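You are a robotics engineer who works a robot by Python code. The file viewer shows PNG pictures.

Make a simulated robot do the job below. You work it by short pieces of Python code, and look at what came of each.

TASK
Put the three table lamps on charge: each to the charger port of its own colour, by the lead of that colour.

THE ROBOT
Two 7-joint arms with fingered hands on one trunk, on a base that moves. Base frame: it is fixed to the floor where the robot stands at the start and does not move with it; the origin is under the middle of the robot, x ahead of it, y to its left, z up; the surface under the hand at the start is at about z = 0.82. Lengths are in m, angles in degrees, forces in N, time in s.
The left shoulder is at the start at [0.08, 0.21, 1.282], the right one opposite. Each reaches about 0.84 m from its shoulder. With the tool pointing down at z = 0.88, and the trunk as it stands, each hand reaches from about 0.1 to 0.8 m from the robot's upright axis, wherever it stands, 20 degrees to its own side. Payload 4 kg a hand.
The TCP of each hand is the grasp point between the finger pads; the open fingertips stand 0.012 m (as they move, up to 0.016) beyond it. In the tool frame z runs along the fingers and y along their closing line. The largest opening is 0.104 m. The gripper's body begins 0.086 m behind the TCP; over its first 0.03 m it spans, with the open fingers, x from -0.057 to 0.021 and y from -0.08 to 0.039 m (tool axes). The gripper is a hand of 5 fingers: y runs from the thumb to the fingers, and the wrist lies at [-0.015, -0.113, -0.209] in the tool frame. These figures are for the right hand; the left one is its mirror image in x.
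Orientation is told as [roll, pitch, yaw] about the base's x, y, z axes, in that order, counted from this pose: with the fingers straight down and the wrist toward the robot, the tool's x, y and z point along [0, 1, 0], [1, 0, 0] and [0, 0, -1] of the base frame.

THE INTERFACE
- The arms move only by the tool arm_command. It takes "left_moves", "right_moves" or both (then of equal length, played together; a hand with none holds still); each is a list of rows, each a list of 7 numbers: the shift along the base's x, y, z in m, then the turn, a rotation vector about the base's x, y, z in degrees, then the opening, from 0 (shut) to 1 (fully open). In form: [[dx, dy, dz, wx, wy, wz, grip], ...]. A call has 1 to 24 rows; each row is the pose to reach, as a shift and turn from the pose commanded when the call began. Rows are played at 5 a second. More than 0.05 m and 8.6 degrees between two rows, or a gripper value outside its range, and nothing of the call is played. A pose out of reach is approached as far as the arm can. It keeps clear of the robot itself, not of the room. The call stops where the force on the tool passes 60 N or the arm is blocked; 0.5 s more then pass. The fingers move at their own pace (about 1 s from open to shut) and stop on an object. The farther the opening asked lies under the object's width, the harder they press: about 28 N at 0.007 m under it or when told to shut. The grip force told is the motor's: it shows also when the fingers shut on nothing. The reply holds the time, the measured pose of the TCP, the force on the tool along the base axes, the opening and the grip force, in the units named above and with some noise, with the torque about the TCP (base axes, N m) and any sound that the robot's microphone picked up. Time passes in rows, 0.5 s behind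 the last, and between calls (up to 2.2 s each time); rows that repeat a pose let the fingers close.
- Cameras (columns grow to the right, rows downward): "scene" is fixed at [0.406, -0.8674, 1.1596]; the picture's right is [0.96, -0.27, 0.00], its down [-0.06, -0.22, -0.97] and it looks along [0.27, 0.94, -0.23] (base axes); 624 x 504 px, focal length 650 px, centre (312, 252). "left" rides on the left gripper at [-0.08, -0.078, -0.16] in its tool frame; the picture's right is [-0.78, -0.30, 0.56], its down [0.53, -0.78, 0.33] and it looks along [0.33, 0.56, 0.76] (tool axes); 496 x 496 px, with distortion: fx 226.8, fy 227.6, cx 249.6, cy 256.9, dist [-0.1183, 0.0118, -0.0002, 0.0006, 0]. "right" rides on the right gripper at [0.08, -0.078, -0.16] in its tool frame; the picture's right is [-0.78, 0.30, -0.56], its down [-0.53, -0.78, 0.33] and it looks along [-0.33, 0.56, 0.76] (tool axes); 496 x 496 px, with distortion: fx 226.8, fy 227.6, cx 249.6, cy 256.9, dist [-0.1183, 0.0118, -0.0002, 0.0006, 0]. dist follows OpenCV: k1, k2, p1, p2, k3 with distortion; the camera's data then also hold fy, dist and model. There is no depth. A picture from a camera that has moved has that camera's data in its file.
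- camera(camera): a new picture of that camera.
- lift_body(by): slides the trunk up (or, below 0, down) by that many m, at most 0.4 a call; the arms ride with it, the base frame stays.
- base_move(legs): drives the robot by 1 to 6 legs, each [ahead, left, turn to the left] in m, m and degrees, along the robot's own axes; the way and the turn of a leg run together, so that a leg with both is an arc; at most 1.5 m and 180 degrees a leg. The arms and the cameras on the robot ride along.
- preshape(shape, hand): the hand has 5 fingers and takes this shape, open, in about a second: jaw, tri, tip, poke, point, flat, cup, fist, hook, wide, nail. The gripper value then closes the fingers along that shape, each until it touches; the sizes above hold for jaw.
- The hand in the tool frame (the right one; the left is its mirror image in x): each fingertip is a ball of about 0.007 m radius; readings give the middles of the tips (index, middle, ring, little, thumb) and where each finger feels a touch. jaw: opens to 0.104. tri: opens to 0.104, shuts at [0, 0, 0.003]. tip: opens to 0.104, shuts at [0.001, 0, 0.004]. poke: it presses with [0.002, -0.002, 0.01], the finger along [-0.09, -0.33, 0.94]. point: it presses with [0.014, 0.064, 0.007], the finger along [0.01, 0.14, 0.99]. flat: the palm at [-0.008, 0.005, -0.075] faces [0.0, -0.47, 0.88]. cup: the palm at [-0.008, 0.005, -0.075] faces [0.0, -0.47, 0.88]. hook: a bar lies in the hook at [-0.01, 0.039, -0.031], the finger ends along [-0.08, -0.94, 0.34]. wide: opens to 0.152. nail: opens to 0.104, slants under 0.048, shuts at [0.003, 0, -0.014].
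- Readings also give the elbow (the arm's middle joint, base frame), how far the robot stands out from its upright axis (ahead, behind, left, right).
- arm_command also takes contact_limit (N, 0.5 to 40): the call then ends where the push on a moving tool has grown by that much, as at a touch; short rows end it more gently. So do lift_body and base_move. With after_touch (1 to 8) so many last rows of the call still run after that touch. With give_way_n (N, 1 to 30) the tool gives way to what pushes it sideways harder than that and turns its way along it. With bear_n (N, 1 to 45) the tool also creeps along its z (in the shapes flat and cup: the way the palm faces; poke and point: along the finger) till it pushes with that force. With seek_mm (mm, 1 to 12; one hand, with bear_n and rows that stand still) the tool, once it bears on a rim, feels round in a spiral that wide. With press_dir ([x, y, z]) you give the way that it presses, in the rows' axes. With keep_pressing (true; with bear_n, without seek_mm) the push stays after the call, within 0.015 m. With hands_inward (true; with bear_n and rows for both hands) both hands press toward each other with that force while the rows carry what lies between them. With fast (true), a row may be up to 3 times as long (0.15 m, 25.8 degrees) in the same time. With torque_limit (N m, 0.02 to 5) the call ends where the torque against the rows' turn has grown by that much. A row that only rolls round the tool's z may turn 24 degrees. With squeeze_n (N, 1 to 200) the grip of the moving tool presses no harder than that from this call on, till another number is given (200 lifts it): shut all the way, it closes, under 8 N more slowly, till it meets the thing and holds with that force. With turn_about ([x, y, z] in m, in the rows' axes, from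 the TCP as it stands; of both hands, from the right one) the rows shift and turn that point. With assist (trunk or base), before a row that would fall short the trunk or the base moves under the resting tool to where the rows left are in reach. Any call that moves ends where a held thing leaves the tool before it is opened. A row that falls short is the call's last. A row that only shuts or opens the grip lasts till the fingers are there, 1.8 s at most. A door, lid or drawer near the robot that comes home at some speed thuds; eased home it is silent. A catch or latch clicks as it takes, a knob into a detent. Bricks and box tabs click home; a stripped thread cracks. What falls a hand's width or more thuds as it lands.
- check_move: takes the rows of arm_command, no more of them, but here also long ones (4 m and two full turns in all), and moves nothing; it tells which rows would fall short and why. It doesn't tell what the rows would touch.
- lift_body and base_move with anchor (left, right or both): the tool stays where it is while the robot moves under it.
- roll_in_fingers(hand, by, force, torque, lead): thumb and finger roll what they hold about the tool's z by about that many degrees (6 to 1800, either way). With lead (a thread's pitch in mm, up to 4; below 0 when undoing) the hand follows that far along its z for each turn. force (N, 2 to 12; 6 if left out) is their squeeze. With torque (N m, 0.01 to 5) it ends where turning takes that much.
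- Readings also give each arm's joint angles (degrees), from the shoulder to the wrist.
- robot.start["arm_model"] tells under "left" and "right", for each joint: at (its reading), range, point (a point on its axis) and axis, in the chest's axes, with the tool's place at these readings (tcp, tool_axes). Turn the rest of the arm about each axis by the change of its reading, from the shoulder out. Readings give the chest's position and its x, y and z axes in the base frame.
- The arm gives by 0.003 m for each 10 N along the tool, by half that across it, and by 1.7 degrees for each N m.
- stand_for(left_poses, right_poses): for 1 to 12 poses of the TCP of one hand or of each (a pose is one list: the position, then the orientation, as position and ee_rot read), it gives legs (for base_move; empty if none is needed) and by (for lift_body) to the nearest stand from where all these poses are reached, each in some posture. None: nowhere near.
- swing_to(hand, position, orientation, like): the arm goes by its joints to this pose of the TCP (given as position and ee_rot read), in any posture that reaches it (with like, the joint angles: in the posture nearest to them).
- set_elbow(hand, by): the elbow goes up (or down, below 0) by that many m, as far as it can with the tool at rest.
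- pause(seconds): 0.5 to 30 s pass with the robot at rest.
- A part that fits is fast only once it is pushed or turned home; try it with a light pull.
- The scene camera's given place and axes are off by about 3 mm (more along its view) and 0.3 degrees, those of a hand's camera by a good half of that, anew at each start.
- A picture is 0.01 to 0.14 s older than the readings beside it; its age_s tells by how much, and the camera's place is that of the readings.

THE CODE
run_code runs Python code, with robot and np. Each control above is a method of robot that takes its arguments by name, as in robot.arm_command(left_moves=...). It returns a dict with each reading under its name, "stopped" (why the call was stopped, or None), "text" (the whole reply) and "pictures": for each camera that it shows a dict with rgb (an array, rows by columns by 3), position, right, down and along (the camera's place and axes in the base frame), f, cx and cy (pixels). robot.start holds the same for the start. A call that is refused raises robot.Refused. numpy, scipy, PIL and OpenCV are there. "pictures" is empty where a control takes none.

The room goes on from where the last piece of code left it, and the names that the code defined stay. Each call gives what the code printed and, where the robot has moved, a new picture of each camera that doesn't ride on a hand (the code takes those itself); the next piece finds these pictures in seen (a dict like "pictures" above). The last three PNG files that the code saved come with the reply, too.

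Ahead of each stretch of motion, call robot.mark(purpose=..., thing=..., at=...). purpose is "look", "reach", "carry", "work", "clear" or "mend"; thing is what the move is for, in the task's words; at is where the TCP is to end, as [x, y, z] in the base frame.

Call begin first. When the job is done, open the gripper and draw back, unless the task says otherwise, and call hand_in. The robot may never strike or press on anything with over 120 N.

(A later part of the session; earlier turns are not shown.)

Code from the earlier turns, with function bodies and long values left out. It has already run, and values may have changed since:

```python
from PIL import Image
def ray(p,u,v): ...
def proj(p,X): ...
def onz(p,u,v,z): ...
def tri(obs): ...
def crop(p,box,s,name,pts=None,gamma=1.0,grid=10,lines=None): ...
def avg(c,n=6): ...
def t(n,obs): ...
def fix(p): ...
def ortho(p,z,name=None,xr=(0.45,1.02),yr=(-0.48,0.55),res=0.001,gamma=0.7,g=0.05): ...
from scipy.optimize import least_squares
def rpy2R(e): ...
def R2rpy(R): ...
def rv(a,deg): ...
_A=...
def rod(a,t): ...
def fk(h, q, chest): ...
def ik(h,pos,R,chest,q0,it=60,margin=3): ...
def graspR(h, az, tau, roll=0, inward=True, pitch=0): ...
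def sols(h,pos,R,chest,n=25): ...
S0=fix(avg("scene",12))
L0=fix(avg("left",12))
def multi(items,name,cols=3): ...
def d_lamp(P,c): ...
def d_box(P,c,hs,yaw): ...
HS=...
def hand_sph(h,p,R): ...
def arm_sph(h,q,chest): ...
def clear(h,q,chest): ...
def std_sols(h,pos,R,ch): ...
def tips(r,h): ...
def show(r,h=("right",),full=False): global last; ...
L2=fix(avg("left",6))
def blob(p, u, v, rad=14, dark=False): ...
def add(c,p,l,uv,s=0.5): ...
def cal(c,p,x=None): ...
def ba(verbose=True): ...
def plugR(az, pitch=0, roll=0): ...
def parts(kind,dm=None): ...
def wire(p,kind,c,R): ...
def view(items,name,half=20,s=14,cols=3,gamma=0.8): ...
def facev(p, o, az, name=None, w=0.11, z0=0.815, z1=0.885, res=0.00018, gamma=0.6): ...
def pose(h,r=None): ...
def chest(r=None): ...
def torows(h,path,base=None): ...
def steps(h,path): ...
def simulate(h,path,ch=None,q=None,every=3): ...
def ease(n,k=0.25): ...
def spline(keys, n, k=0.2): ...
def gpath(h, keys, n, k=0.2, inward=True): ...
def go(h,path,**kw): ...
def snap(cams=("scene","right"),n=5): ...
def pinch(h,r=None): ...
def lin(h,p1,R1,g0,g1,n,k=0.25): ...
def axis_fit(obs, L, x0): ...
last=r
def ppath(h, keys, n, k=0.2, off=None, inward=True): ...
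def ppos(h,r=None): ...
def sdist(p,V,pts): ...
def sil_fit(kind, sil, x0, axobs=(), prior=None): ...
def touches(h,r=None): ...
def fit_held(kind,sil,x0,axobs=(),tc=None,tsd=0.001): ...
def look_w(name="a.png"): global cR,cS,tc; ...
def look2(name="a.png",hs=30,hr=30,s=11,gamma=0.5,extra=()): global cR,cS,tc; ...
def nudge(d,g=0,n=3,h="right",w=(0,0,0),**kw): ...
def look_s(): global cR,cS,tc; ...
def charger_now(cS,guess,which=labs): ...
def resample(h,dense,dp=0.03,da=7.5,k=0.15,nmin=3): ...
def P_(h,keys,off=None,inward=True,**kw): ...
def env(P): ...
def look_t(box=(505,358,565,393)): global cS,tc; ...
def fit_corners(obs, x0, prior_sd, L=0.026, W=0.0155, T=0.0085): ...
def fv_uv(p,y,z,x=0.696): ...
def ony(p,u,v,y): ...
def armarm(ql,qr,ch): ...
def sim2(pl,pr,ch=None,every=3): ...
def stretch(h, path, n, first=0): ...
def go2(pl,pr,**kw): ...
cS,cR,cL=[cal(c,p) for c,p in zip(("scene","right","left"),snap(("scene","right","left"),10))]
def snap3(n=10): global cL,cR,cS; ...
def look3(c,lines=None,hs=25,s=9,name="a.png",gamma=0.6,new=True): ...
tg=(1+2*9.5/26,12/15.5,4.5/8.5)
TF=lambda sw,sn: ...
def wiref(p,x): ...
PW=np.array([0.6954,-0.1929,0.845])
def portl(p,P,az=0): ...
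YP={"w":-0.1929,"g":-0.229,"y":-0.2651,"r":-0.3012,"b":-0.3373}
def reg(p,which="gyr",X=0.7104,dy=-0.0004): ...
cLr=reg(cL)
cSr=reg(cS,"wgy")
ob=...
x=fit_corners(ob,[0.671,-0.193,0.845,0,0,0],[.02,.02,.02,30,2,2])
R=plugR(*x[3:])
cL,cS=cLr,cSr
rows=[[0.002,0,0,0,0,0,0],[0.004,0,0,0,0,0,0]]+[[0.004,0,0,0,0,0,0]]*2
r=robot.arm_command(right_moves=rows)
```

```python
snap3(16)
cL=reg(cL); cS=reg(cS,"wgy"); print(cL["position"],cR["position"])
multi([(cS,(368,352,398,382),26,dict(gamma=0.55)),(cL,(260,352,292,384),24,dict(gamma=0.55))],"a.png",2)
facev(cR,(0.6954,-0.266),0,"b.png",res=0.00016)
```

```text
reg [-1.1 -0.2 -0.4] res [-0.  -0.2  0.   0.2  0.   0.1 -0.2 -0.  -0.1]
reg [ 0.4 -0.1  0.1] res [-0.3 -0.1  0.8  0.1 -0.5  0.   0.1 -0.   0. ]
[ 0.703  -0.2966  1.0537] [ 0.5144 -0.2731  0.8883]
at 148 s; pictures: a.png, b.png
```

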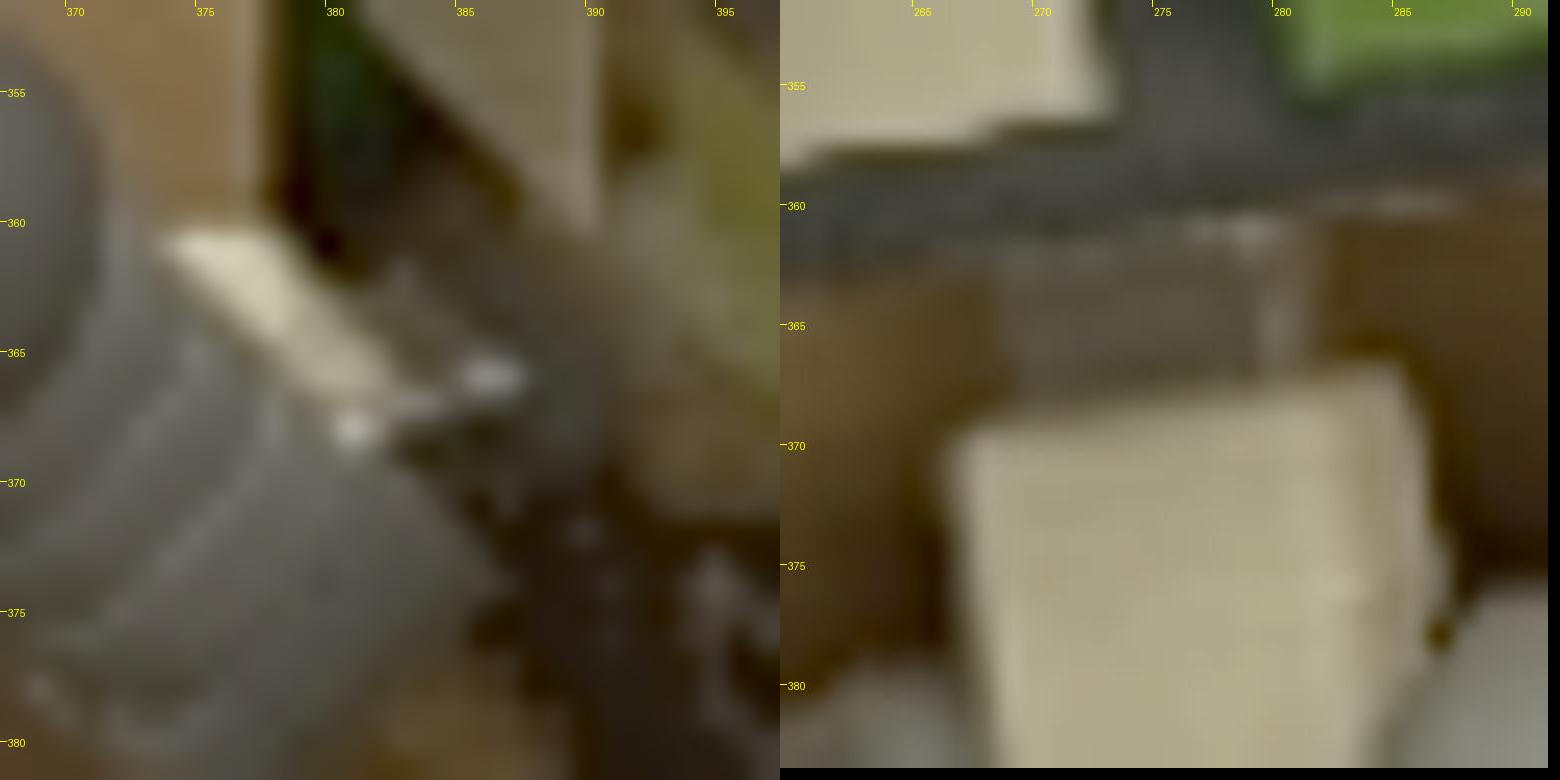

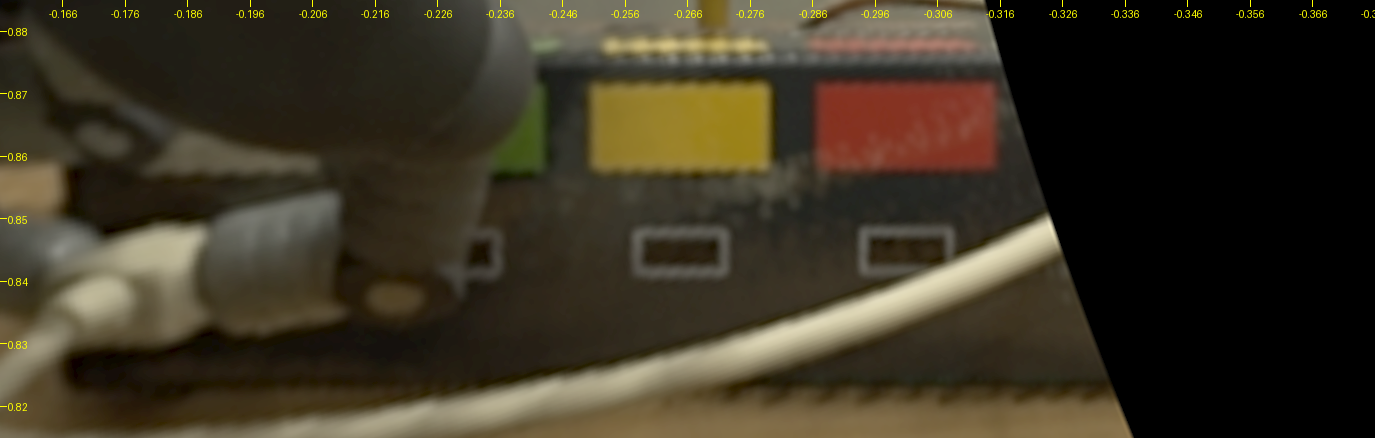

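```python
L=[]
for k in "yr":
    u,v=proj(cR,[0.6954,YP[k],0.845])[0].round().astype(int); L.append((cR,(u-16,v-16,u+16,v+16),18,dict(gamma=0.35)))
cS0=cal("scene",S0); cL0=cal("left",L0)
u,v=proj(cS0,[0.575,0.076,0.829])[0].round().astype(int); L.append((cS0,(u-16,v-16,u+16,v+16),18,dict(gamma=0.6)))
u,v=proj(cL0,[0.575,0.076,0.829])[0].round().astype(int); L.append((cL0,(u-16,v-16,u+16,v+16),18,dict(gamma=0.6)))
multi(L,"a.png",2)
```

```text
at 148 s; pictures: a.png
```

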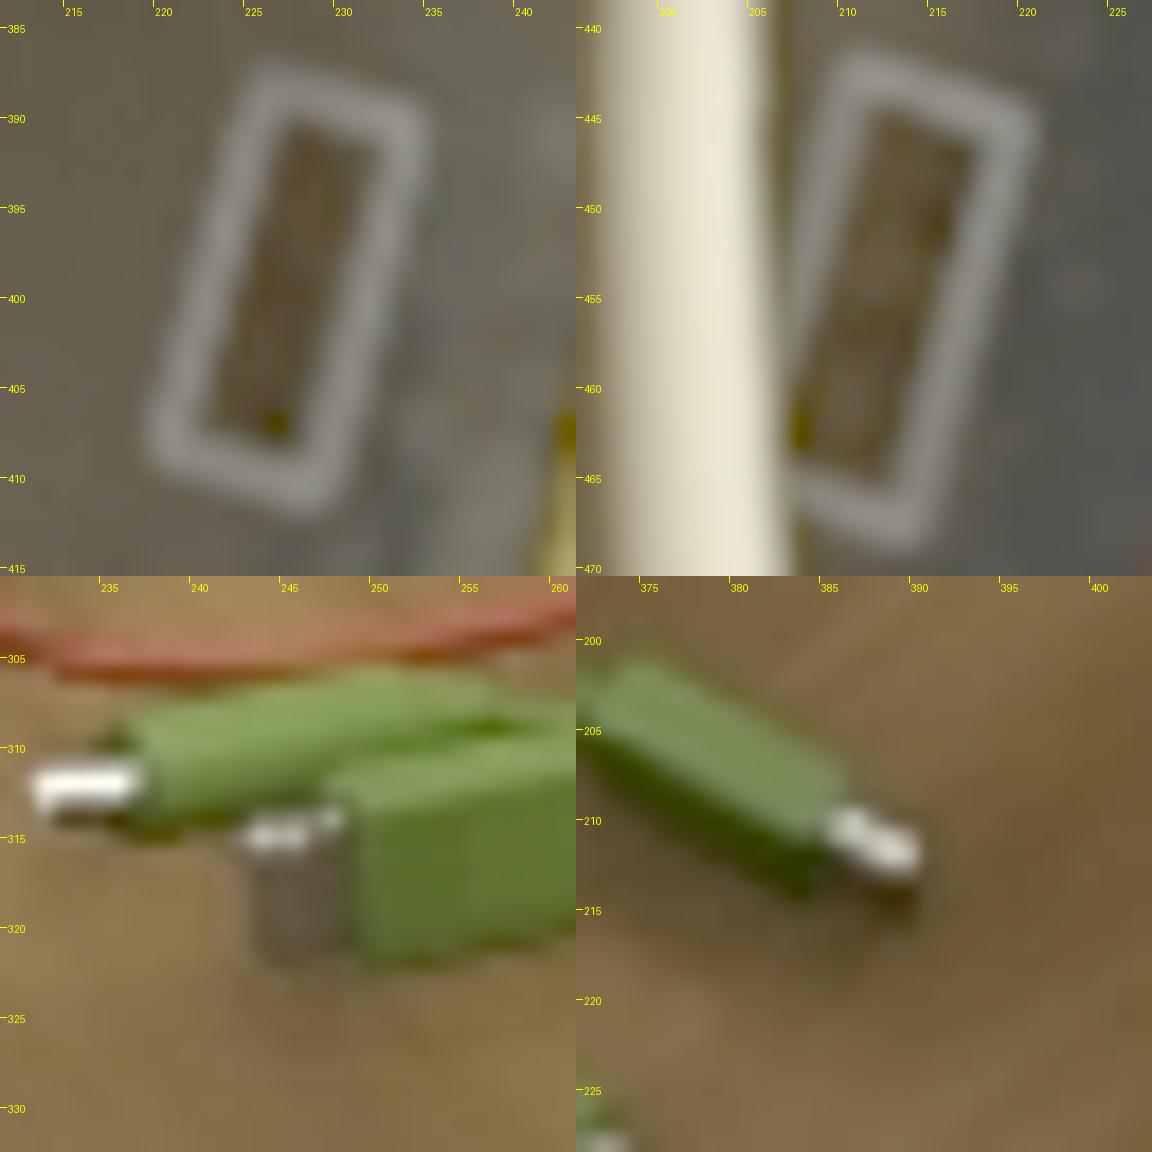

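```python
p0,_=pose("right"); ta=(np.array([0.6954,-0.193,0.845])-p0).tolist()
rows=[[0,-0.0007,0,0,0,0,0],[0,-0.0007,-0.0008,3,0,0,0],[0,-0.0007,-0.0008,0,0,0,0],[0,-0.0007,0.0,-3,0,0,0],[0,-0.0005,0.0006,0,0,0,0],[0,-0.0005,0,0,0,0,0],[0,-0.0005,0,0,0,0,0],[0,-0.0005,0,0,0,0,0]]
r=robot.arm_command(right_moves=rows,bear_n=6,press_dir=[1,0,0],turn_about=ta); show(r); print([l for l in r["text"].split("\n") if "mean" in l])
look3(PW-[0.008,0,0],hs=22,s=13)
```

```text
t 150.0 stopped: None
  right pos [0.6853, -0.1923, 0.8407] rot [-45.9, -2.7, 91.4] F [-5.7, -0.8, 0.3] T [-0.05, -0.04, -0.02] w 0.0127 gf 7.3
   q [1.2, -2.4, -23.0, 78.1, 22.0, -19.5, -83.9] elbow [0.3227, -0.5049, 1.0433] tips [0.003, 0.0131, -0.0136] [0.0028, -0.0145, -0.0149]
  > left_touch: [[-0.0051, 0.0031, 0.0104], -, -, -, -]
  > right_touch: [[0.001, 0.0078, -0.0111], -, -, -, [0.0008, -0.009, -0.0113]]
  > right joints allow a turn about the tool's z of: [10.0, -50.0]
['left_mean force: [-4.97, -0.85, 17.13]', 'right_mean force: [-4.99, -0.79, 0.61]']
at 150 s; pictures: scene, a.png
```

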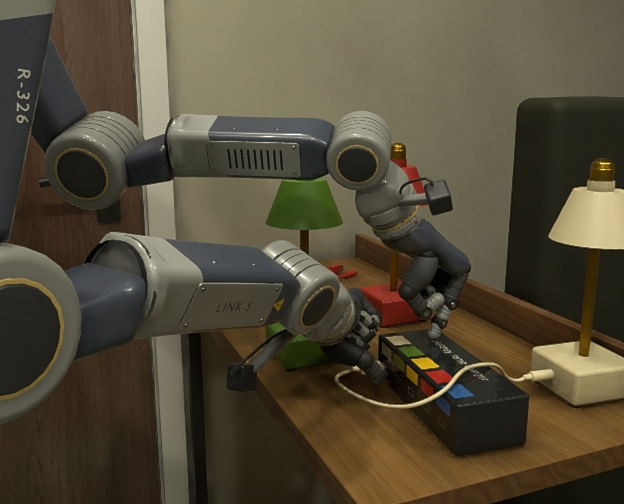

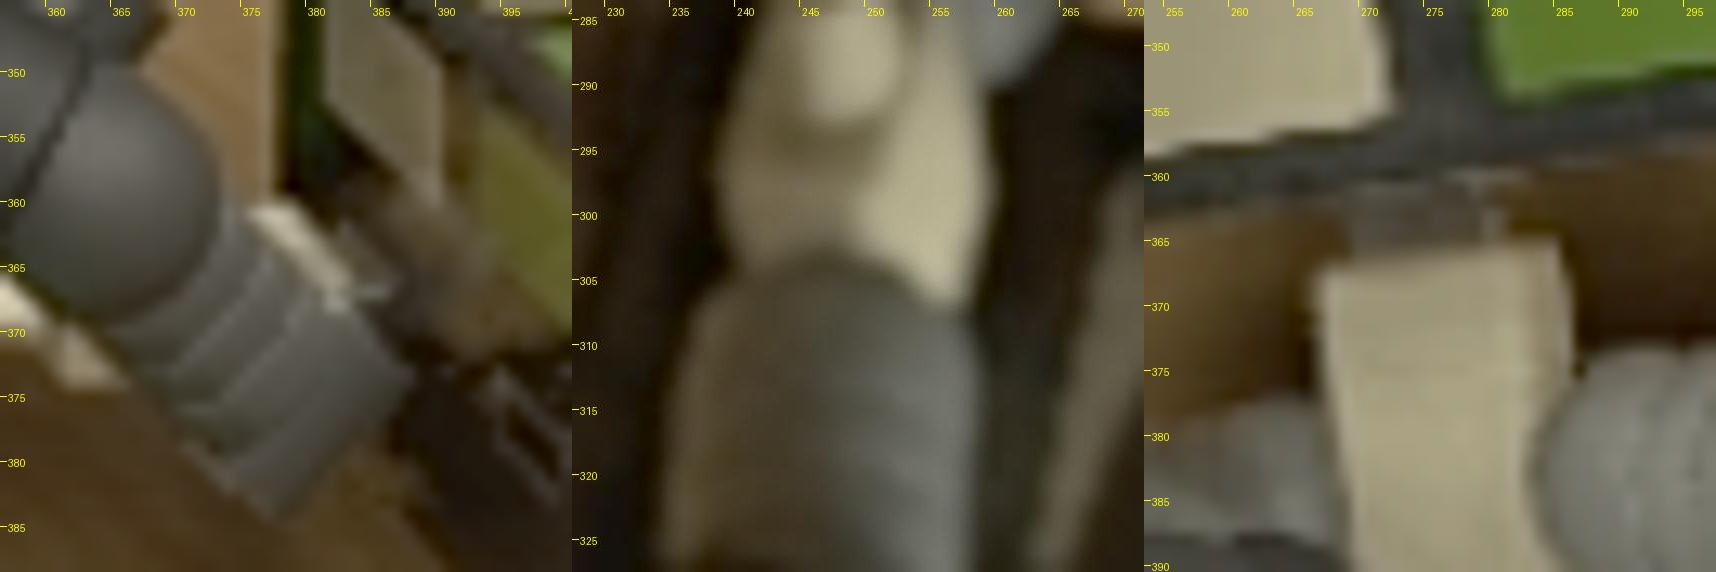

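```python
rows=[[0,0,0,0,0,0,0]]*2+[[0,-0.0003,0,0,0,0,0]]*7
r=robot.arm_command(right_moves=rows,bear_n=13,press_dir=[1,0,0],squeeze_n=16); show(r); print([l for l in r["text"].split("\n") if "mean" in l])
look3(PW-[0.008,0,0],hs=22,s=13)
```

```text
t 152.1 stopped: None
  right pos [0.6912, -0.191, 0.8393] rot [-45.6, -2.7, 91.5] F [-10.3, 1.4, -0.4] T [-0.03, -0.08, -0.01] w 0.0127 gf 16.1
   q [1.3, -1.0, -22.6, 76.8, 24.5, -20.1, -86.0] elbow [0.3283, -0.5036, 1.0438] tips [0.003, 0.0131, -0.0136] [0.0021, -0.0153, -0.0148]
  > left_touch: [[-0.0048, 0.005, 0.0102], -, -, -, -]
  > right_touch: [[0.0002, 0.0085, -0.0104], -, -, -, [-0.0013, -0.0091, -0.0103]]
  > right joints allow a turn about the tool's z of: [10.0, -50.0]
  > heard: snap
['left_mean force: [-5.12, -1.11, 17.38]', 'right_mean force: [-9.12, -0.95, 0.05]']
at 152 s; pictures: scene, a.png
```

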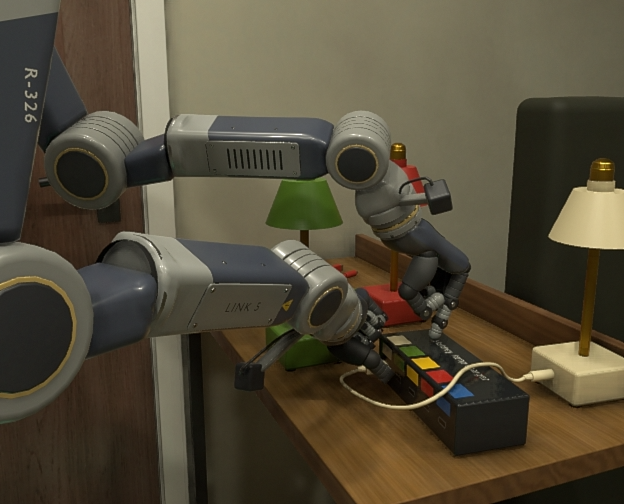

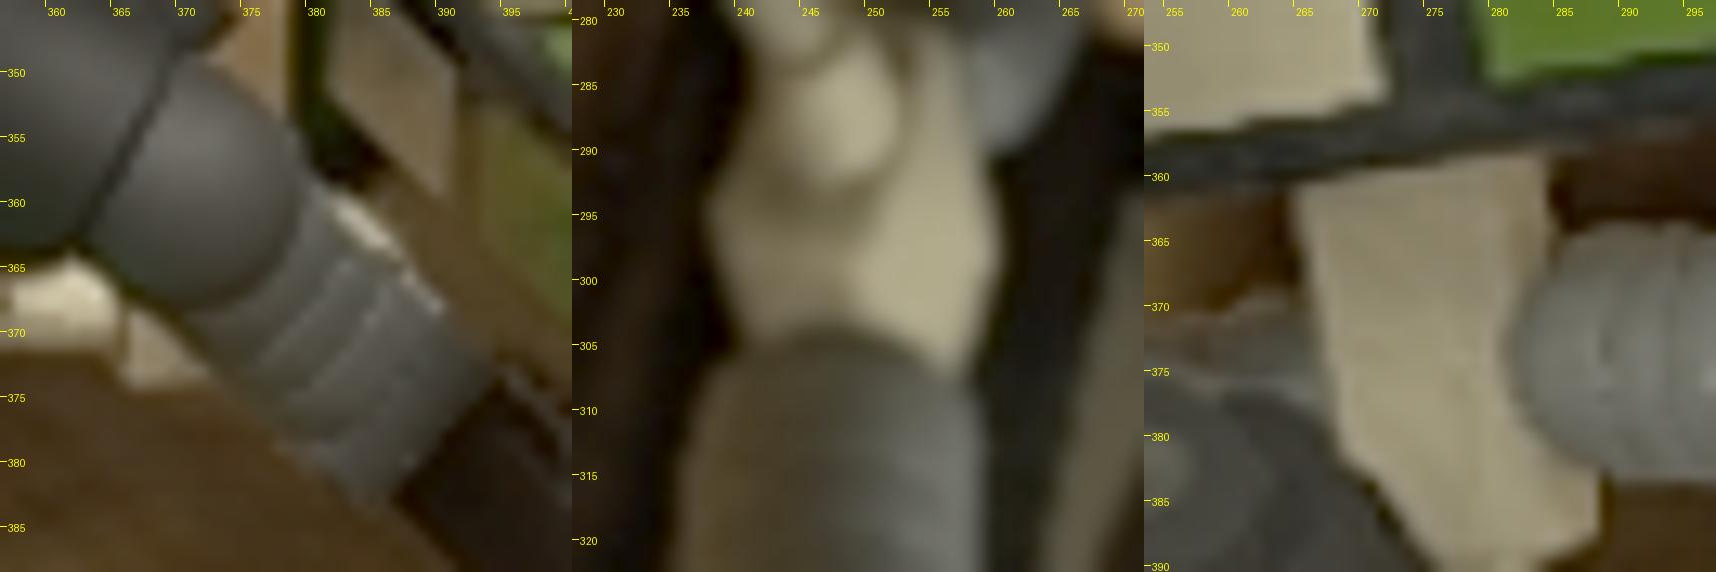

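```python
r=nudge((-9,0,0),g=0,n=4)
look3(PW-[0.008,0,0],hs=22,s=13)
Image.fromarray(cL["rgb"]).resize((992,992),Image.BICUBIC).save("l.png")
```

```text
t 153.2 stopped: None
  right pos [0.6913, -0.1926, 0.84] rot [-46.0, -2.7, 91.3] F [-0.3, 2.2, -2.4] T [-0.01, 0.01, -0.02] w 0.012 gf 16.0
   q [1.2, -1.7, -22.7, 77.4, 23.1, -19.5, -84.9] elbow [0.3251, -0.5042, 1.0435] tips [0.003, 0.0131, -0.0136] [0.0021, -0.0153, -0.0148]
  > left_touch: [[-0.0053, 0.0024, 0.0109], -, -, -, -]
  > right_touch: [[-0.0005, 0.0087, -0.0092], -, -, -, [-0.0004, -0.0087, -0.0111]]
  > right joints allow a turn about the tool's z of: [10.0, -50.0]
at 153 s; pictures: scene, a.png, l.png
```

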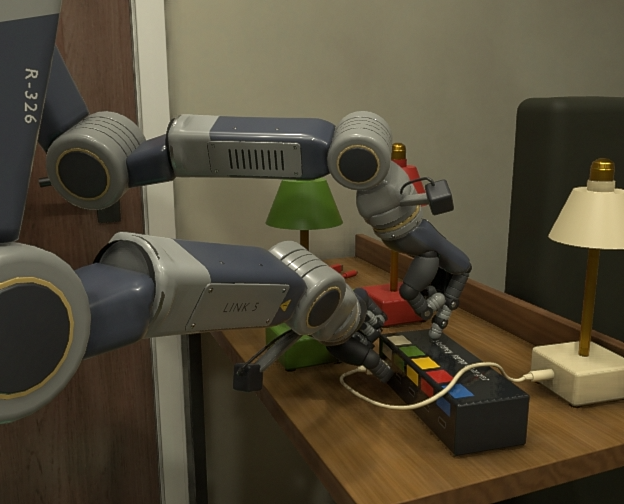

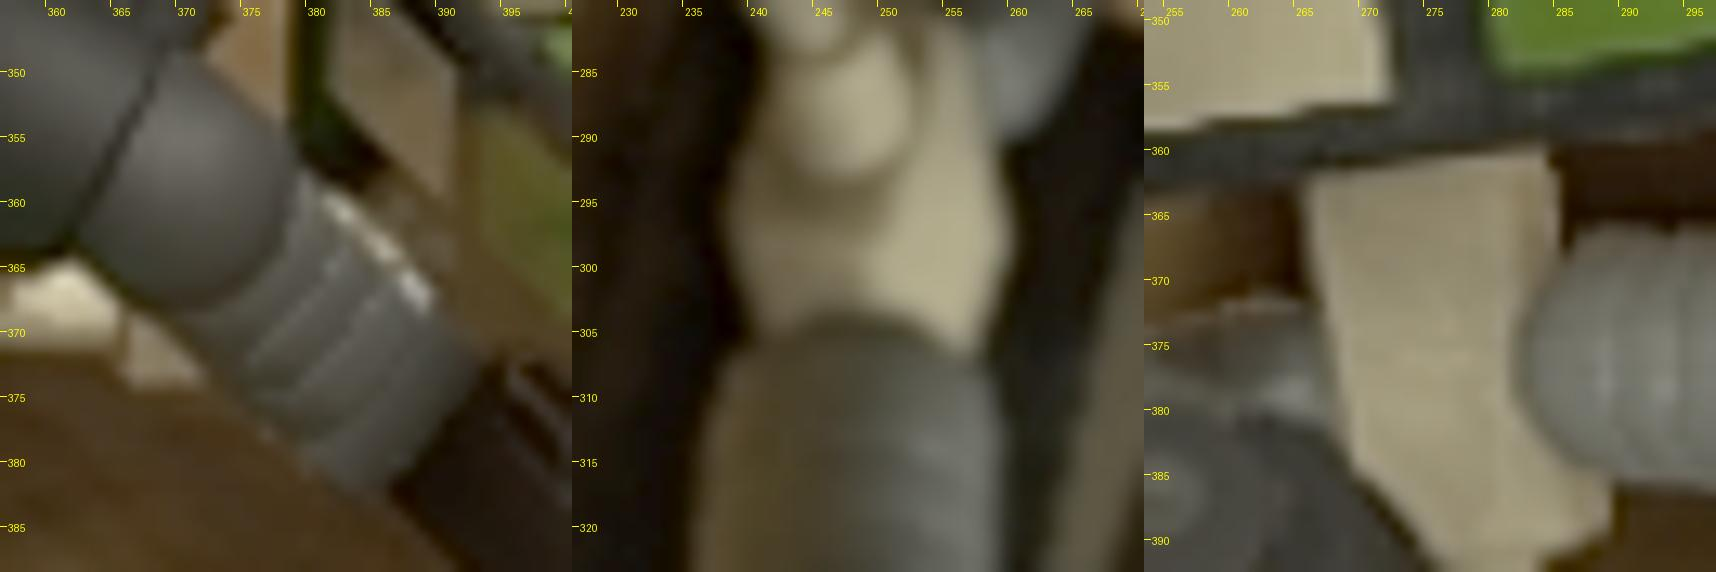

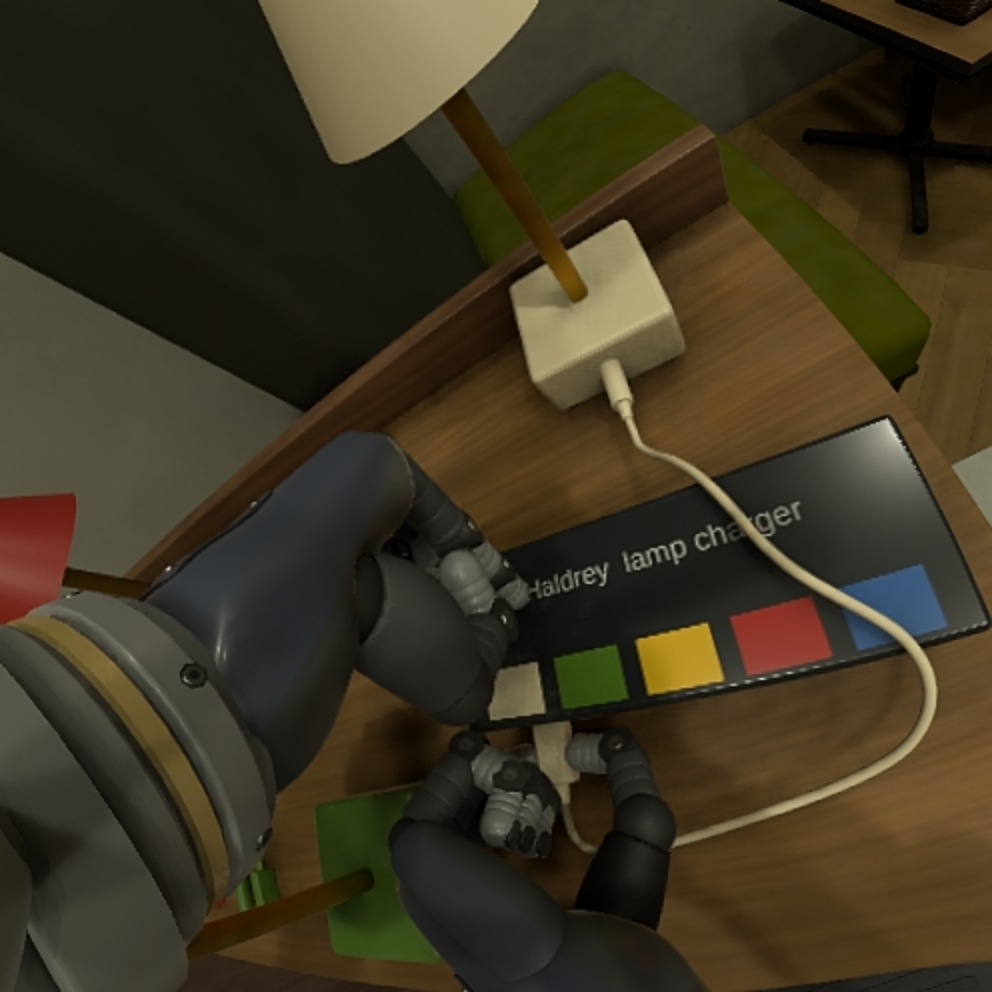

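```python
r=nudge((-4.5,1.0,-1.2),g=0,n=2)
look3(PW-[0.008,0,0],hs=22,s=13,name="b.png")
cS0=cal("scene",S0); cL0=cal("left",L0); cL2=cal("left",L2)
L=[]
for p in (cS0,cL0,cL2):
    u,v=proj(p,[0.59,0.095,0.829])[0].round().astype(int); L.append((p,(u-32,v-32,u+32,v+32),9,dict(gamma=0.7)))
multi(L,"a.png",3)
```

```text
t 154.1 stopped: None
  right pos [0.6893, -0.1921, 0.8397] rot [-46.2, -2.8, 91.2] F [5.0, 0.7, -2.1] T [0.05, 0.03, 0.0] w 0.0115 gf 15.7
   q [1.1, -2.1, -22.8, 77.8, 22.1, -19.1, -84.0] elbow [0.3243, -0.5064, 1.0424] tips [0.0032, 0.0135, -0.0131] [-0.0003, -0.0147, -0.0147]
  > left_touch: [[-0.0052, 0.0025, 0.0104], -, -, -, -]
  > right_touch: [[-0.0005, 0.0082, -0.0102], -, -, -, [-0.001, -0.0088, -0.012]]
  > right joints allow a turn about the tool's z of: [10.0, -50.0]
at 154 s; pictures: scene, b.png, a.png
```

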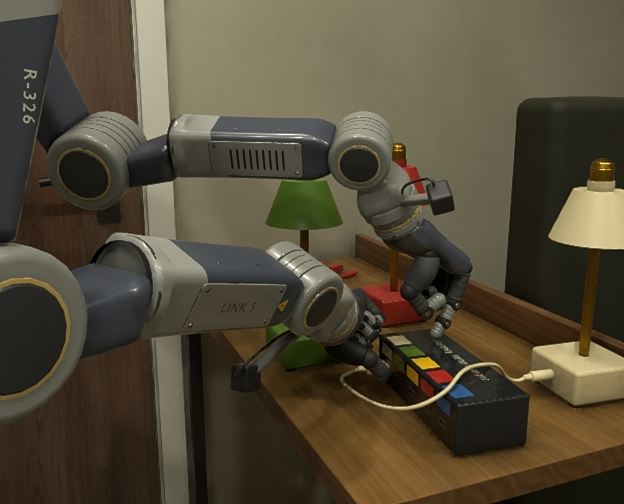

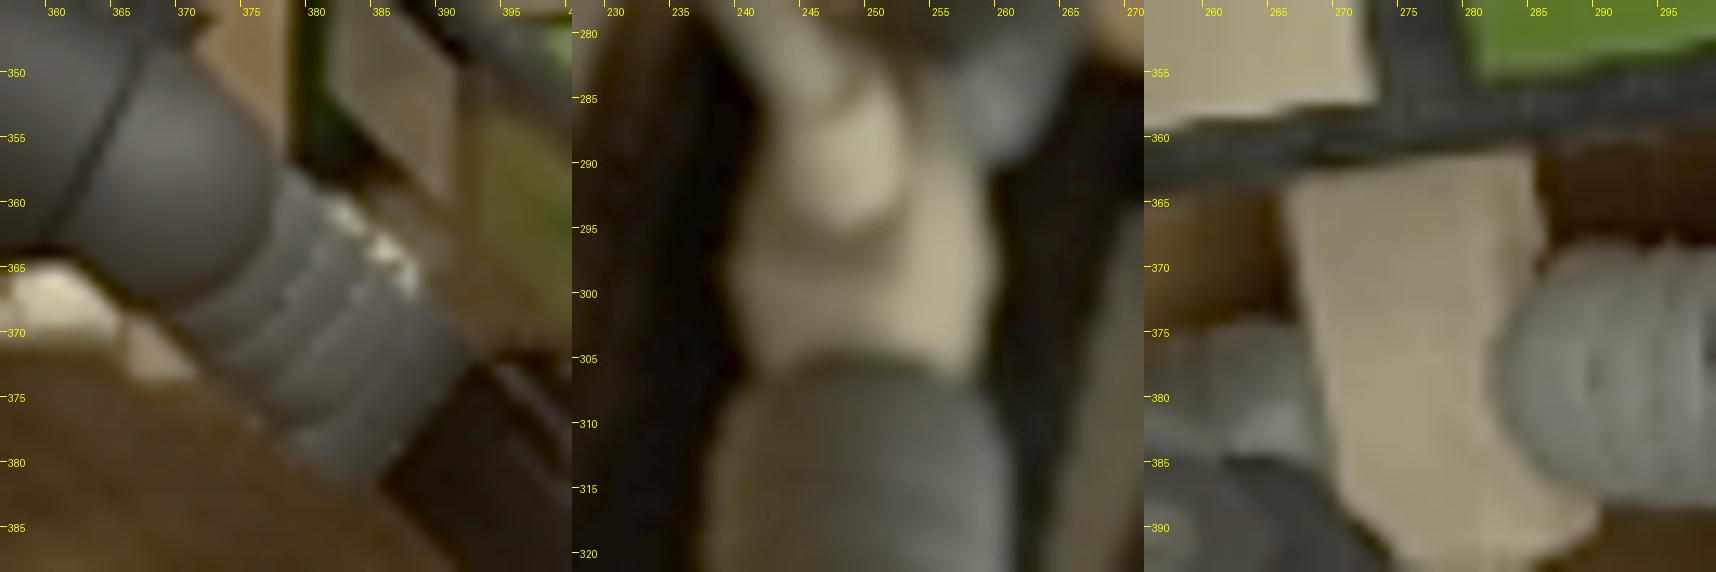

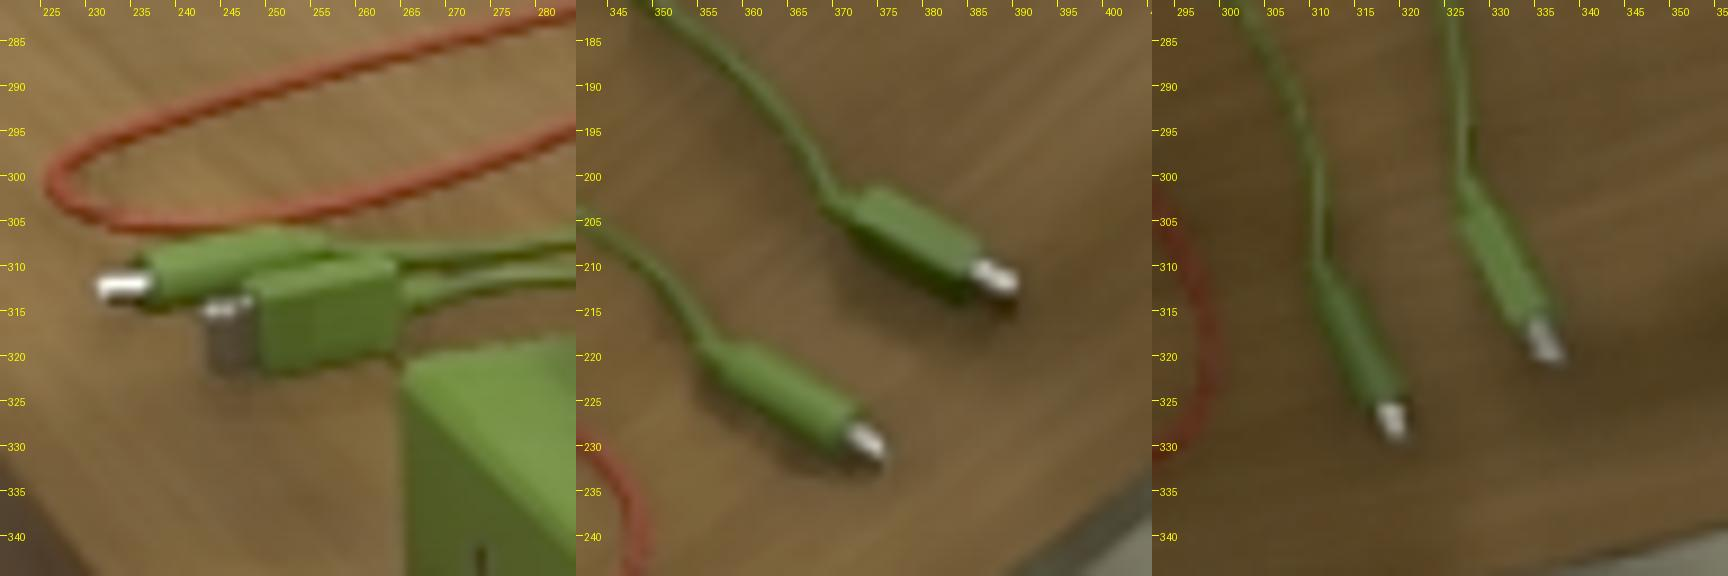

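```python
ob=[(cS0,(1,1,-1),249,313.2),(cS0,(1,-1,-1),249.7,322.3),(cS0,(-1,-1,-1),265,319.3),(cS0,(-1,1,-1),264.5,310.3),(cS0,(1,1,1),247.2,311.9),
    (cL0,(tg[0],tg[1],0),390.3,212.3),(cL0,(1,1,0),385.6,209.3),(cL0,(-1,1,0),373.3,202.5),(cL2,(tg[0],tg[1],0),337.3,320.5),(cL2,(1,1,0),335,315.2)]
xg=fit_corners(ob,[0.593,0.08,0.8293,194,0,90],[.02,.02,.0005,30,2,2])
look_=[(p,xg[:3],wiref(p,xg)) for p in (cS0,cL0,cL2)]; view(look_,"a.png",half=22,s=12)
ch=chest(); ql0=np.array(last["left_joint angles"]); qr0=np.array(last["right_joint angles"])
OFFT=np.array([0.001,0,0.0035]); OFFL=np.array([-0.001,0,0.0035])
Rg=plugR(*xg[3:])
for tl in (20,30,40):
    RL=graspR("left",xg[3]-180,tl); pin=xg[:3]+0.007*Rg[:,0]
    for q0 in ([20,30,-10,100,30,-70,-60],[20,30,-40,90,50,-70,-60]):
        q,ok=ik("left",pin-RL@OFFL,RL,ch,q0); print(tl,ok,q.round(),fk("left",q,ch)[2][3].round(2),clear("left",q,ch))
print(_A["left"]["rng"].T)
```

```text
fit [  0.592    0.0808   0.8286 198.3622  -0.4991  89.2527] res [ 1.  -0.1  0.5  0.3 -0.2  0.   0.1 -0.4  0.1 -0.3  0.7 -0.1  0.7 -0.1
  0.6  0.2 -0.9  0.2 -1.1  0.9 -0.   0.  -0.5  0.1 -0.1 -0.1] sd [0.0002 0.0004 0.0003 1.2034 0.9354 1.7277]
20 True [  34.   20.  -13.   63.   46.  -82. -124.] [ 0.26 -0.02  1.06] (0.047, 'table', 'hand')
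20 True [  48.   22.  -36.   63.   55.  -78. -121.] [0.24 0.   1.06] (0.047, 'table', 'hand')
30 True [  36.   14.  -11.   68.   49.  -78. -135.] [ 0.24 -0.05  1.05] (0.042, 'table', 'hand')
30 True [  53.   15.  -34.   68.   56.  -74. -132.] [ 0.23 -0.03  1.05] (0.042, 'table', 'hand')
40 True [  37.    8.   -8.   70.   55.  -73. -147.] [ 0.23 -0.07  1.04] (0.035, 'table', 'hand')
40 True [  56.    9.  -31.   70.   59.  -71. -145.] [ 0.22 -0.06  1.05] (0.035, 'table', 'hand')
[[-107.  -66. -147.    2. -164. -115. -172.]
 [ 107.  124.  147.  147.  164.  115.  172.]]
at 154 s; pictures: a.png
```

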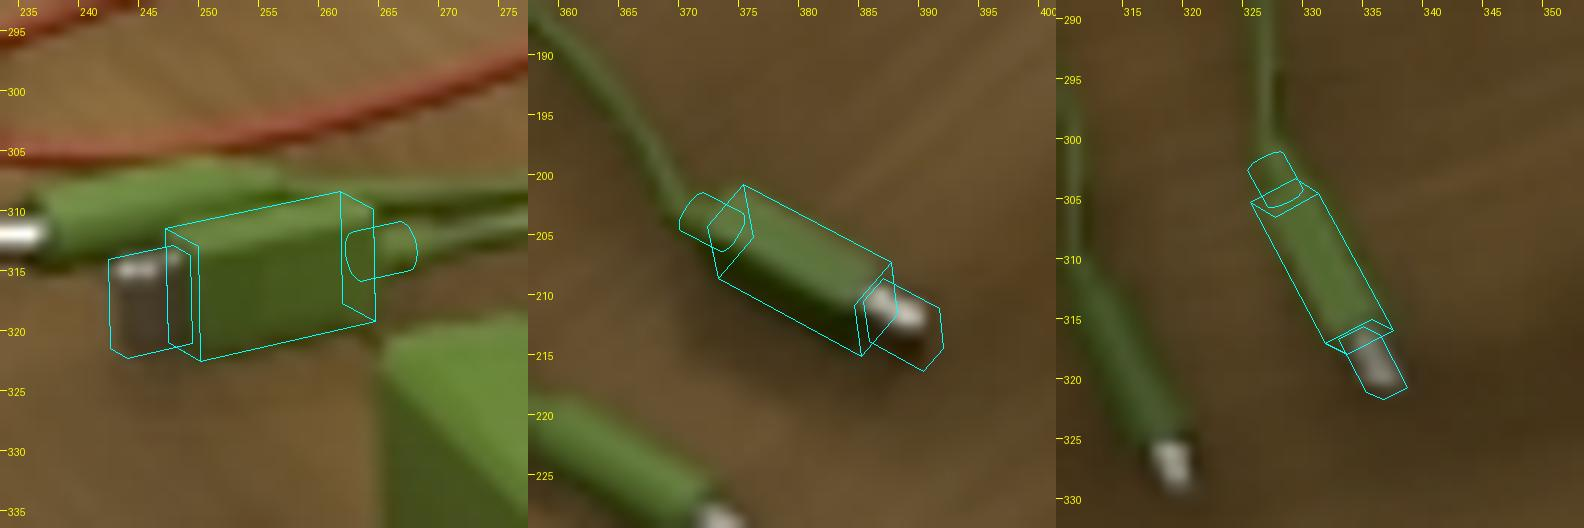

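```python
TL=25; TR=33
RLg=graspR("left",xg[3]-180,TL); Rp0=plugR(xg[3],0,90)
L_in=Rp0.T@RLg; R_in=graspR("right",0,TR)
qpick,_=ik("left",xg[:3]+0.007*Rp0[:,0]-RLg@OFFL,RLg,ch,[34,20,-13,63,46,-82,-124])
Rport=graspR("right",0,TR); qport,ok=ik("right",np.array([0.665,-0.229,0.845])-Rport@OFFT,Rport,ch,qr0); print(qpick.round(),qport.round())
def ho(p,az,pitch,roll):
    R=plugR(az,pitch,roll); RL=R@L_in; RR=R@R_in
    return (p+0.007*R[:,0]-RL@OFFL,RL),(p-0.007*R[:,0]-RR@OFFT,RR)
def marg(h,q): r=_A[h]["rng"]; return np.minimum(q-r[:,0],r[:,1]-q).min()
res=[]
for px,py in ((0.50,-0.02),(0.48,-0.1),(0.5,-0.16),(0.54,-0.2),(0.45,-0.15),(0.58,-0.21)):
  for pz in (0.89,0.95):
    for az in (-110,-90,-70,-50,-30,0):
      for roll in (15,35):
        p=np.array([px,py,pz]); (pl_,RL),(pr_,RR)=ho(p,az,0,roll)
        ql,ok1=ik("left",pl_,RL,ch,[20,10,-15,90,20,-60,-40],it=30)
        if not ok1: continue
        qr,ok2=ik("right",pr_,RR,ch,qport,it=30)
        if not ok2: continue
        cl,cr,aa=clear("left",ql,ch),clear("right",qr,ch),armarm(ql,qr,ch)
        if min(cl[0],cr[0])<0.02: continue
        res.append((np.linalg.norm(ql-qpick)+np.linalg.norm(qr-qport),px,py,pz,az,roll,ql.round(),qr.round(),round(marg("left",ql)),round(marg("right",qr)),cl,cr,aa))
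res.sort(key=lambda t:t[0])
for t in res[:25]: print(*[round(t[0])],*t[1:])
```

```text
[  35.   17.  -12.   66.   48.  -80. -129.] [  4.  -4. -19.  87.  23. -40. -81.]
288 0.5 -0.02 0.89 0 35 [  37.   31.  -49.   68.   34. -112.   64.] [ 36. -11. -84.  73.  33.   8. -70.] 3 55 (0.03, 'lamp_g', 'hand') (0.075, 'lamp_g', 'hand') (0.04, 'hand', 'hand')
296 0.58 -0.21 0.89 -50 35 [ -26.   48.  -16.   33.   13. -105.   39.] [ 51. -48. -47.  80.  -4.  32. -58.] 10 18 (0.034, 'lamp_g', 'hand') (0.081, 'lamp_g', 'hand') (0.04, 'hand', 'hand')
305 0.5 -0.02 0.95 0 35 [  48.   45.  -72.   77.   59. -112.   78.] [ 34. -18. -76.  86.   3.  -4. -48.] 3 48 (0.048, 'lamp_g', 'hand') (0.068, 'lamp_g', 'hand') (0.04, 'hand', 'hand')
307 0.5 -0.02 0.89 0 15 [  33.   34.  -37.   51.   44. -112.   48.] [-16.  11. -58.  79. -36. -38.  18.] 3 68 (0.041, 'table', 'hand') (0.081, 'lamp_g', 'hand') (0.04, 'hand', 'hand')
308 0.58 -0.21 0.95 -50 35 [ -15.   53.  -45.   45.   40. -112.   49.] [ 52. -58. -46.  92. -16.  25. -53.] 3 8 (0.023, 'lamp_g', 'hand') (0.065, 'lamp_g', 'hand') (0.04, 'hand', 'hand')
311 0.58 -0.21 0.95 -70 35 [ -21.   54.  -45.   43.   34. -112.   33.] [ 65. -63. -52.  78.   1.  46. -74.] 3 3 (0.045, 'lamp_g', 'hand') (0.049, 'lamp_g', 'hand') (0.04, 'hand', 'hand')
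315 0.5 -0.02 0.95 0 15 [  47.   43.  -65.   62.   69. -112.   61.] [-17.  12. -56.  89. -28. -47.   8.] 3 58 (0.074, 'lamp_g', 'hand') (0.077, 'lamp_g', 'hand') (0.04, 'hand', 'hand')
319 0.54 -0.2 0.89 -70 35 [ -26.   39.  -23.   48.   11. -110.   27.] [ 71. -62. -42.  63. -13.  58. -61.] 5 4 (0.047, 'lamp_g', 'hand') (0.085, 'lamp_g', 'hand') (0.04, 'hand', 'hand')
321 0.54 -0.2 0.95 -70 35 [  -8.   53.  -66.   58.   50. -112.   43.] [ 59. -63. -54.  76.   8.  53. -78.] 3 3 (0.035, 'lamp_g', 'hand') (0.07, 'lamp_g', 'hand') (0.04, 'hand', 'hand')
323 0.58 -0.21 0.89 -70 35 [ -30.   49.  -21.   31.   12. -103.   25.] [ 77. -62. -41.  65. -20.  53. -57.] 12 4 (0.035, 'charger', 'hand') (0.068, 'lamp_g', 'hand') (0.04, 'hand', 'hand')
324 0.58 -0.21 0.95 -90 35 [ -25.   52.  -45.   46.   26. -112.   17.] [ 79. -63. -61.  61.  13.  69. -82.] 3 3 (0.069, 'lamp_g', 'hand') (0.036, 'lamp_g', 'hand') (0.016, 'upper', 'wrist')
328 0.45 -0.15 0.95 -30 35 [  31.   43.  -83.   89.   60. -112.   80.] [ 28. -58. -47.  92.  -7.  28. -61.] 3 8 (0.02, 'lamp_g', 'hand') (0.149, 'lamp_g', 'hand') (0.04, 'hand', 'hand')
332 0.54 -0.2 0.89 -90 35 [ -29.   39.  -29.   51.    8. -109.   13.] [ 85. -60. -48.  43.  -1.  79. -69.] 6 6 (0.062, 'table', 'hand') (0.073, 'lamp_g', 'hand') (-0.008, 'upper', 'fore')
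334 0.58 -0.21 0.89 -90 35 [ -33.   48.  -27.   34.   10. -103.   11.] [ 91. -61. -45.  46.  -9.  74. -67.] 12 5 (0.041, 'charger', 'hand') (0.058, 'lamp_g', 'hand') (-0.001, 'upper', 'fore')
337 0.45 -0.15 0.95 -50 35 [  23.   48.  -86.   86.   60. -112.   68.] [ 42. -63. -53.  78.   5.  49. -76.] 3 3 (0.024, 'lamp_g', 'hand') (0.148, 'lamp_g', 'hand') (0.04, 'hand', 'hand')
343 0.58 -0.21 0.95 -110 35 [ -27.   48.  -45.   52.   18. -112.    2.] [ 97. -62. -66.  39.  18.  93. -80.] 3 4 (0.092, 'charger', 'hand') (0.022, 'lamp_g', 'hand') (-0.041, 'upper', 'fore')
347 0.54 -0.2 0.95 -90 35 [ -63.   43.   42.   60.  -45. -112.  -13.] [ 74. -63. -62.  58.  16.  75. -82.] 3 3 (0.057, 'lamp_g', 'hand') (0.055, 'lamp_g', 'hand') (-0.04, 'upper', 'fore')
348 0.5 -0.16 0.89 -90 35 [  -8.   34.  -55.   67.   20. -112.   19.] [ 88. -58. -52.  27.   0.  93. -70.] 3 8 (0.045, 'lamp_g', 'hand') (0.087, 'lamp_g', 'hand') (0.007, 'upper', 'fore')
351 0.58 -0.21 0.95 -50 15 [ -24.   63.  -22.    9.   33. -109.   28.] [ 42. -37. -71.  99. -83. -42.  23.] 6 29 (0.021, 'lamp_g', 'hand') (0.046, 'lamp_g', 'hand') (0.04, 'hand', 'hand')
359 0.45 -0.15 0.89 -70 35 [ -74.   26.   58.   77.  -36. -112.   -2.] [ 68. -61. -46.  45.  -5.  76. -68.] 3 5 (0.033, 'lamp_g', 'hand') (0.143, 'lamp_g', 'hand') (-0.034, 'upper', 'fore')
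364 0.45 -0.15 0.95 -70 35 [ -82.   41.   76.   85.  -59. -112.  -16.] [ 56. -63. -61.  60.  14.  72. -82.] 3 3 (0.04, 'lamp_g', 'hand') (0.134, 'lamp_g', 'hand') (-0.005, 'upper', 'fore')
364 0.54 -0.2 0.95 -110 35 [ -64.   37.   29.   65.  -39. -112.  -25.] [ 93. -63. -66.  37.  20.  98. -78.] 3 3 (0.081, 'lamp_g', 'hand') (0.043, 'lamp_g', 'hand') (-0.1, 'upper', 'fore')
367 0.5 -0.16 0.95 -90 35 [ -73.   38.   56.   75.  -52. -112.  -22.] [ 77. -63. -65.  45.  17.  87. -81.] 3 3 (0.034, 'lamp_g', 'hand') (0.072, 'lamp_g', 'hand') (-0.053, 'upper', 'fore')
383 0.45 -0.15 0.89 -90 35 [ -73.   20.   44.   79.  -31. -112.  -10.] [ 88. -56. -52.  16.   2. 102. -68.] 3 10 (0.062, 'lamp_g', 'hand') (0.129, 'lamp_g', 'hand') (-0.078, 'upper', 'fore')
387 0.54 -0.2 0.95 -70 15 [ -18.   59.  -66.   28.   66. -112.   26.] [  54.  -41.  -87.   84. -102.  -65.   46.] 3 25 (0.034, 'lamp_g', 'hand') (0.052, 'lamp_g', 'hand') (0.04, 'hand', 'hand')
at 154 s; pictures: none, as the robot has not moved
```

```python
pT=np.array([0.5823,-0.2059,0.8603]); RT=rpy2R([-19,-0.2,-151.9])
def ontool(u,v,xt,p=cS0,pT=pT,RT=RT):
    o,d=ray(p,u,v); o=(o-pT)@RT; d=d@RT; return ((o+d*(xt-o[0])/d[0])*1000).round()
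for nm,u,v,xt in [("i tip",278,378.5,0),("i DIP",280,375,0.008),("i PIP",283.5,361,0.011),("i MCP",300.3,323.6,0.009),("m MCP",282.9,312.1,-0.009),("r MCP",272.6,302.9,-0.027),("l MCP",270.7,290.7,-0.044),("m PIP",270.5,347,-0.009),("r PIP",266.5,334,-0.027),("m DIP",300,346.4,-0.001),("t tip",316.5,362.5,0),("t IP",328.5,351.5,0.009),("t MCP",341,320,0.0)]:
    print(nm,ontool(u,v,xt))
```

```text
i tip [ 0. 28.  4.]
i DIP [  8.  35. -10.]
i PIP [ 11.  39. -32.]
i MCP [  9.  26. -76.]
m MCP [ -9.  37. -82.]
r MCP [-27.  36. -82.]
l MCP [-44.  26. -84.]
m PIP [ -9.  42. -38.]
r PIP [-27.  34. -40.]
m DIP [ -1.   4. -32.]
t tip [  0. -31.   2.]
t IP [  9. -35. -19.]
t MCP [  0. -53. -53.]
at 154 s; pictures: none, as the robot has not moved
```

```python
def fing(shape="tip",half=0.017):
    d=half-0.017
    if shape=="tip":
        I=[(0.001,half,0.0035,0.0075),(0.002,0.027+d*0.8,-0.010,0.0085),(0.004,0.034+d*0.5,-0.032,0.010),(0.009,0.026,-0.076,0.011)]
        T=[(0,-half,0.0034,0.008),(0,-0.026-d*0.8,-0.019,0.010),(0,-0.047-d*0.5,-0.053,0.014),(0,-0.04,-0.09,0.018)]
    else:
        I=[(0.003,half,-0.014,0.0075),(0.003,half+0.021,-0.014,0.0085),(0.005,0.046+d*0.5,-0.035,0.010),(0.009,0.026,-0.076,0.011)]
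        T=[(0.002,-half,-0.015,0.008),(0.002,-half-0.022,-0.018,0.010),(0,-0.054-d*0.5,-0.053,0.014),(0,-0.04,-0.09,0.018)]
    O=[[(-0.009,0.035,-0.082,.011),(-0.009,0.036,-0.033,.010),(-0.009,0.004,-0.032,.0085),(-0.009,-0.004,-0.048,.0075)],
       [(-0.027,0.034,-0.082,.011),(-0.027,0.030,-0.036,.010),(-0.026,0.001,-0.04,.0085),(-0.025,-0.0075,-0.056,.0075)],
       [(-0.044,0.026,-0.084,.011),(-0.042,0.02,-0.045,.009),(-0.04,0,-0.048,.008),(-0.037,-0.006,-0.063,.007)]]
    S=[];N=[]
    for nm,F in zip(("index","thumb","mid","ring","lit"),[I,T]+O):
        F=np.array(F)
        for k in range(3):
            for s in (0,0.34,0.67): S.append(F[k]+(F[k+1]-F[k])*s);N.append(nm+str(k))
    return np.array(S),N
def hsph(h,p,R,shape="tip",half=0.017):
    S,N=fing(shape,half); S=np.r_[S,HS[:6]]; N=N+["body"]*6; S=S.copy()
    if h=="left": S[:,0]*=-1
    return p+S[:,:3]@R.T,S[:,3],N
def handhand(pl_,RL,pr_,RR,sl="tip",sr="tip",hl=0.012,hr=0.02):
    A,ra,na=hsph("left",pl_,RL,sl,hl);B,rb,nb=hsph("right",pr_,RR,sr,hr)
    D=np.linalg.norm(A[:,None]-B[None],axis=2)-ra[:,None]-rb[None]; i,j=np.unravel_index(D.argmin(),D.shape); return round(float(D.min()),4),na[i],nb[j]
for inward in (True,False):
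  for flip in (0,1):
    for tl in (0,15,30):
        # plug frame = pickup frame (w up); inward True: wrist on +n side
        RL=Rp0.T@graspR("left",xg[3]-180,tl,inward=inward); RR=rv(np.array([1.,0,0]),180*flip)@graspR("right",0,30)
        print("wrist+n" if inward else "wrist-n",flip,tl,handhand(np.array([0.007,0,0])-RL@OFFL,RL,np.array([-0.007,0,0])-RR@OFFT,RR))
```

```text
wrist+n 0 0 (-0.002, 'thumb1', 'ring1')
wrist+n 0 15 (0.0042, 'thumb1', 'ring1')
wrist+n 0 30 (0.0101, 'thumb0', 'index0')
wrist+n 1 0 (-0.0166, 'ring1', 'thumb1')
wrist+n 1 15 (-0.0046, 'ring1', 'thumb1')
wrist+n 1 30 (0.0074, 'ring1', 'thumb1')
wrist-n 0 0 (-0.0012, 'index2', 'ring1')
wrist-n 0 15 (0.0035, 'index2', 'ring1')
wrist-n 0 30 (0.0099, 'index2', 'ring1')
wrist-n 1 0 (0.0041, 'thumb1', 'thumb0')
wrist-n 1 15 (0.0081, 'thumb0', 'thumb0')
wrist-n 1 30 (0.0104, 'thumb0', 'thumb0')
at 154 s; pictures: none, as the robot has not moved
```

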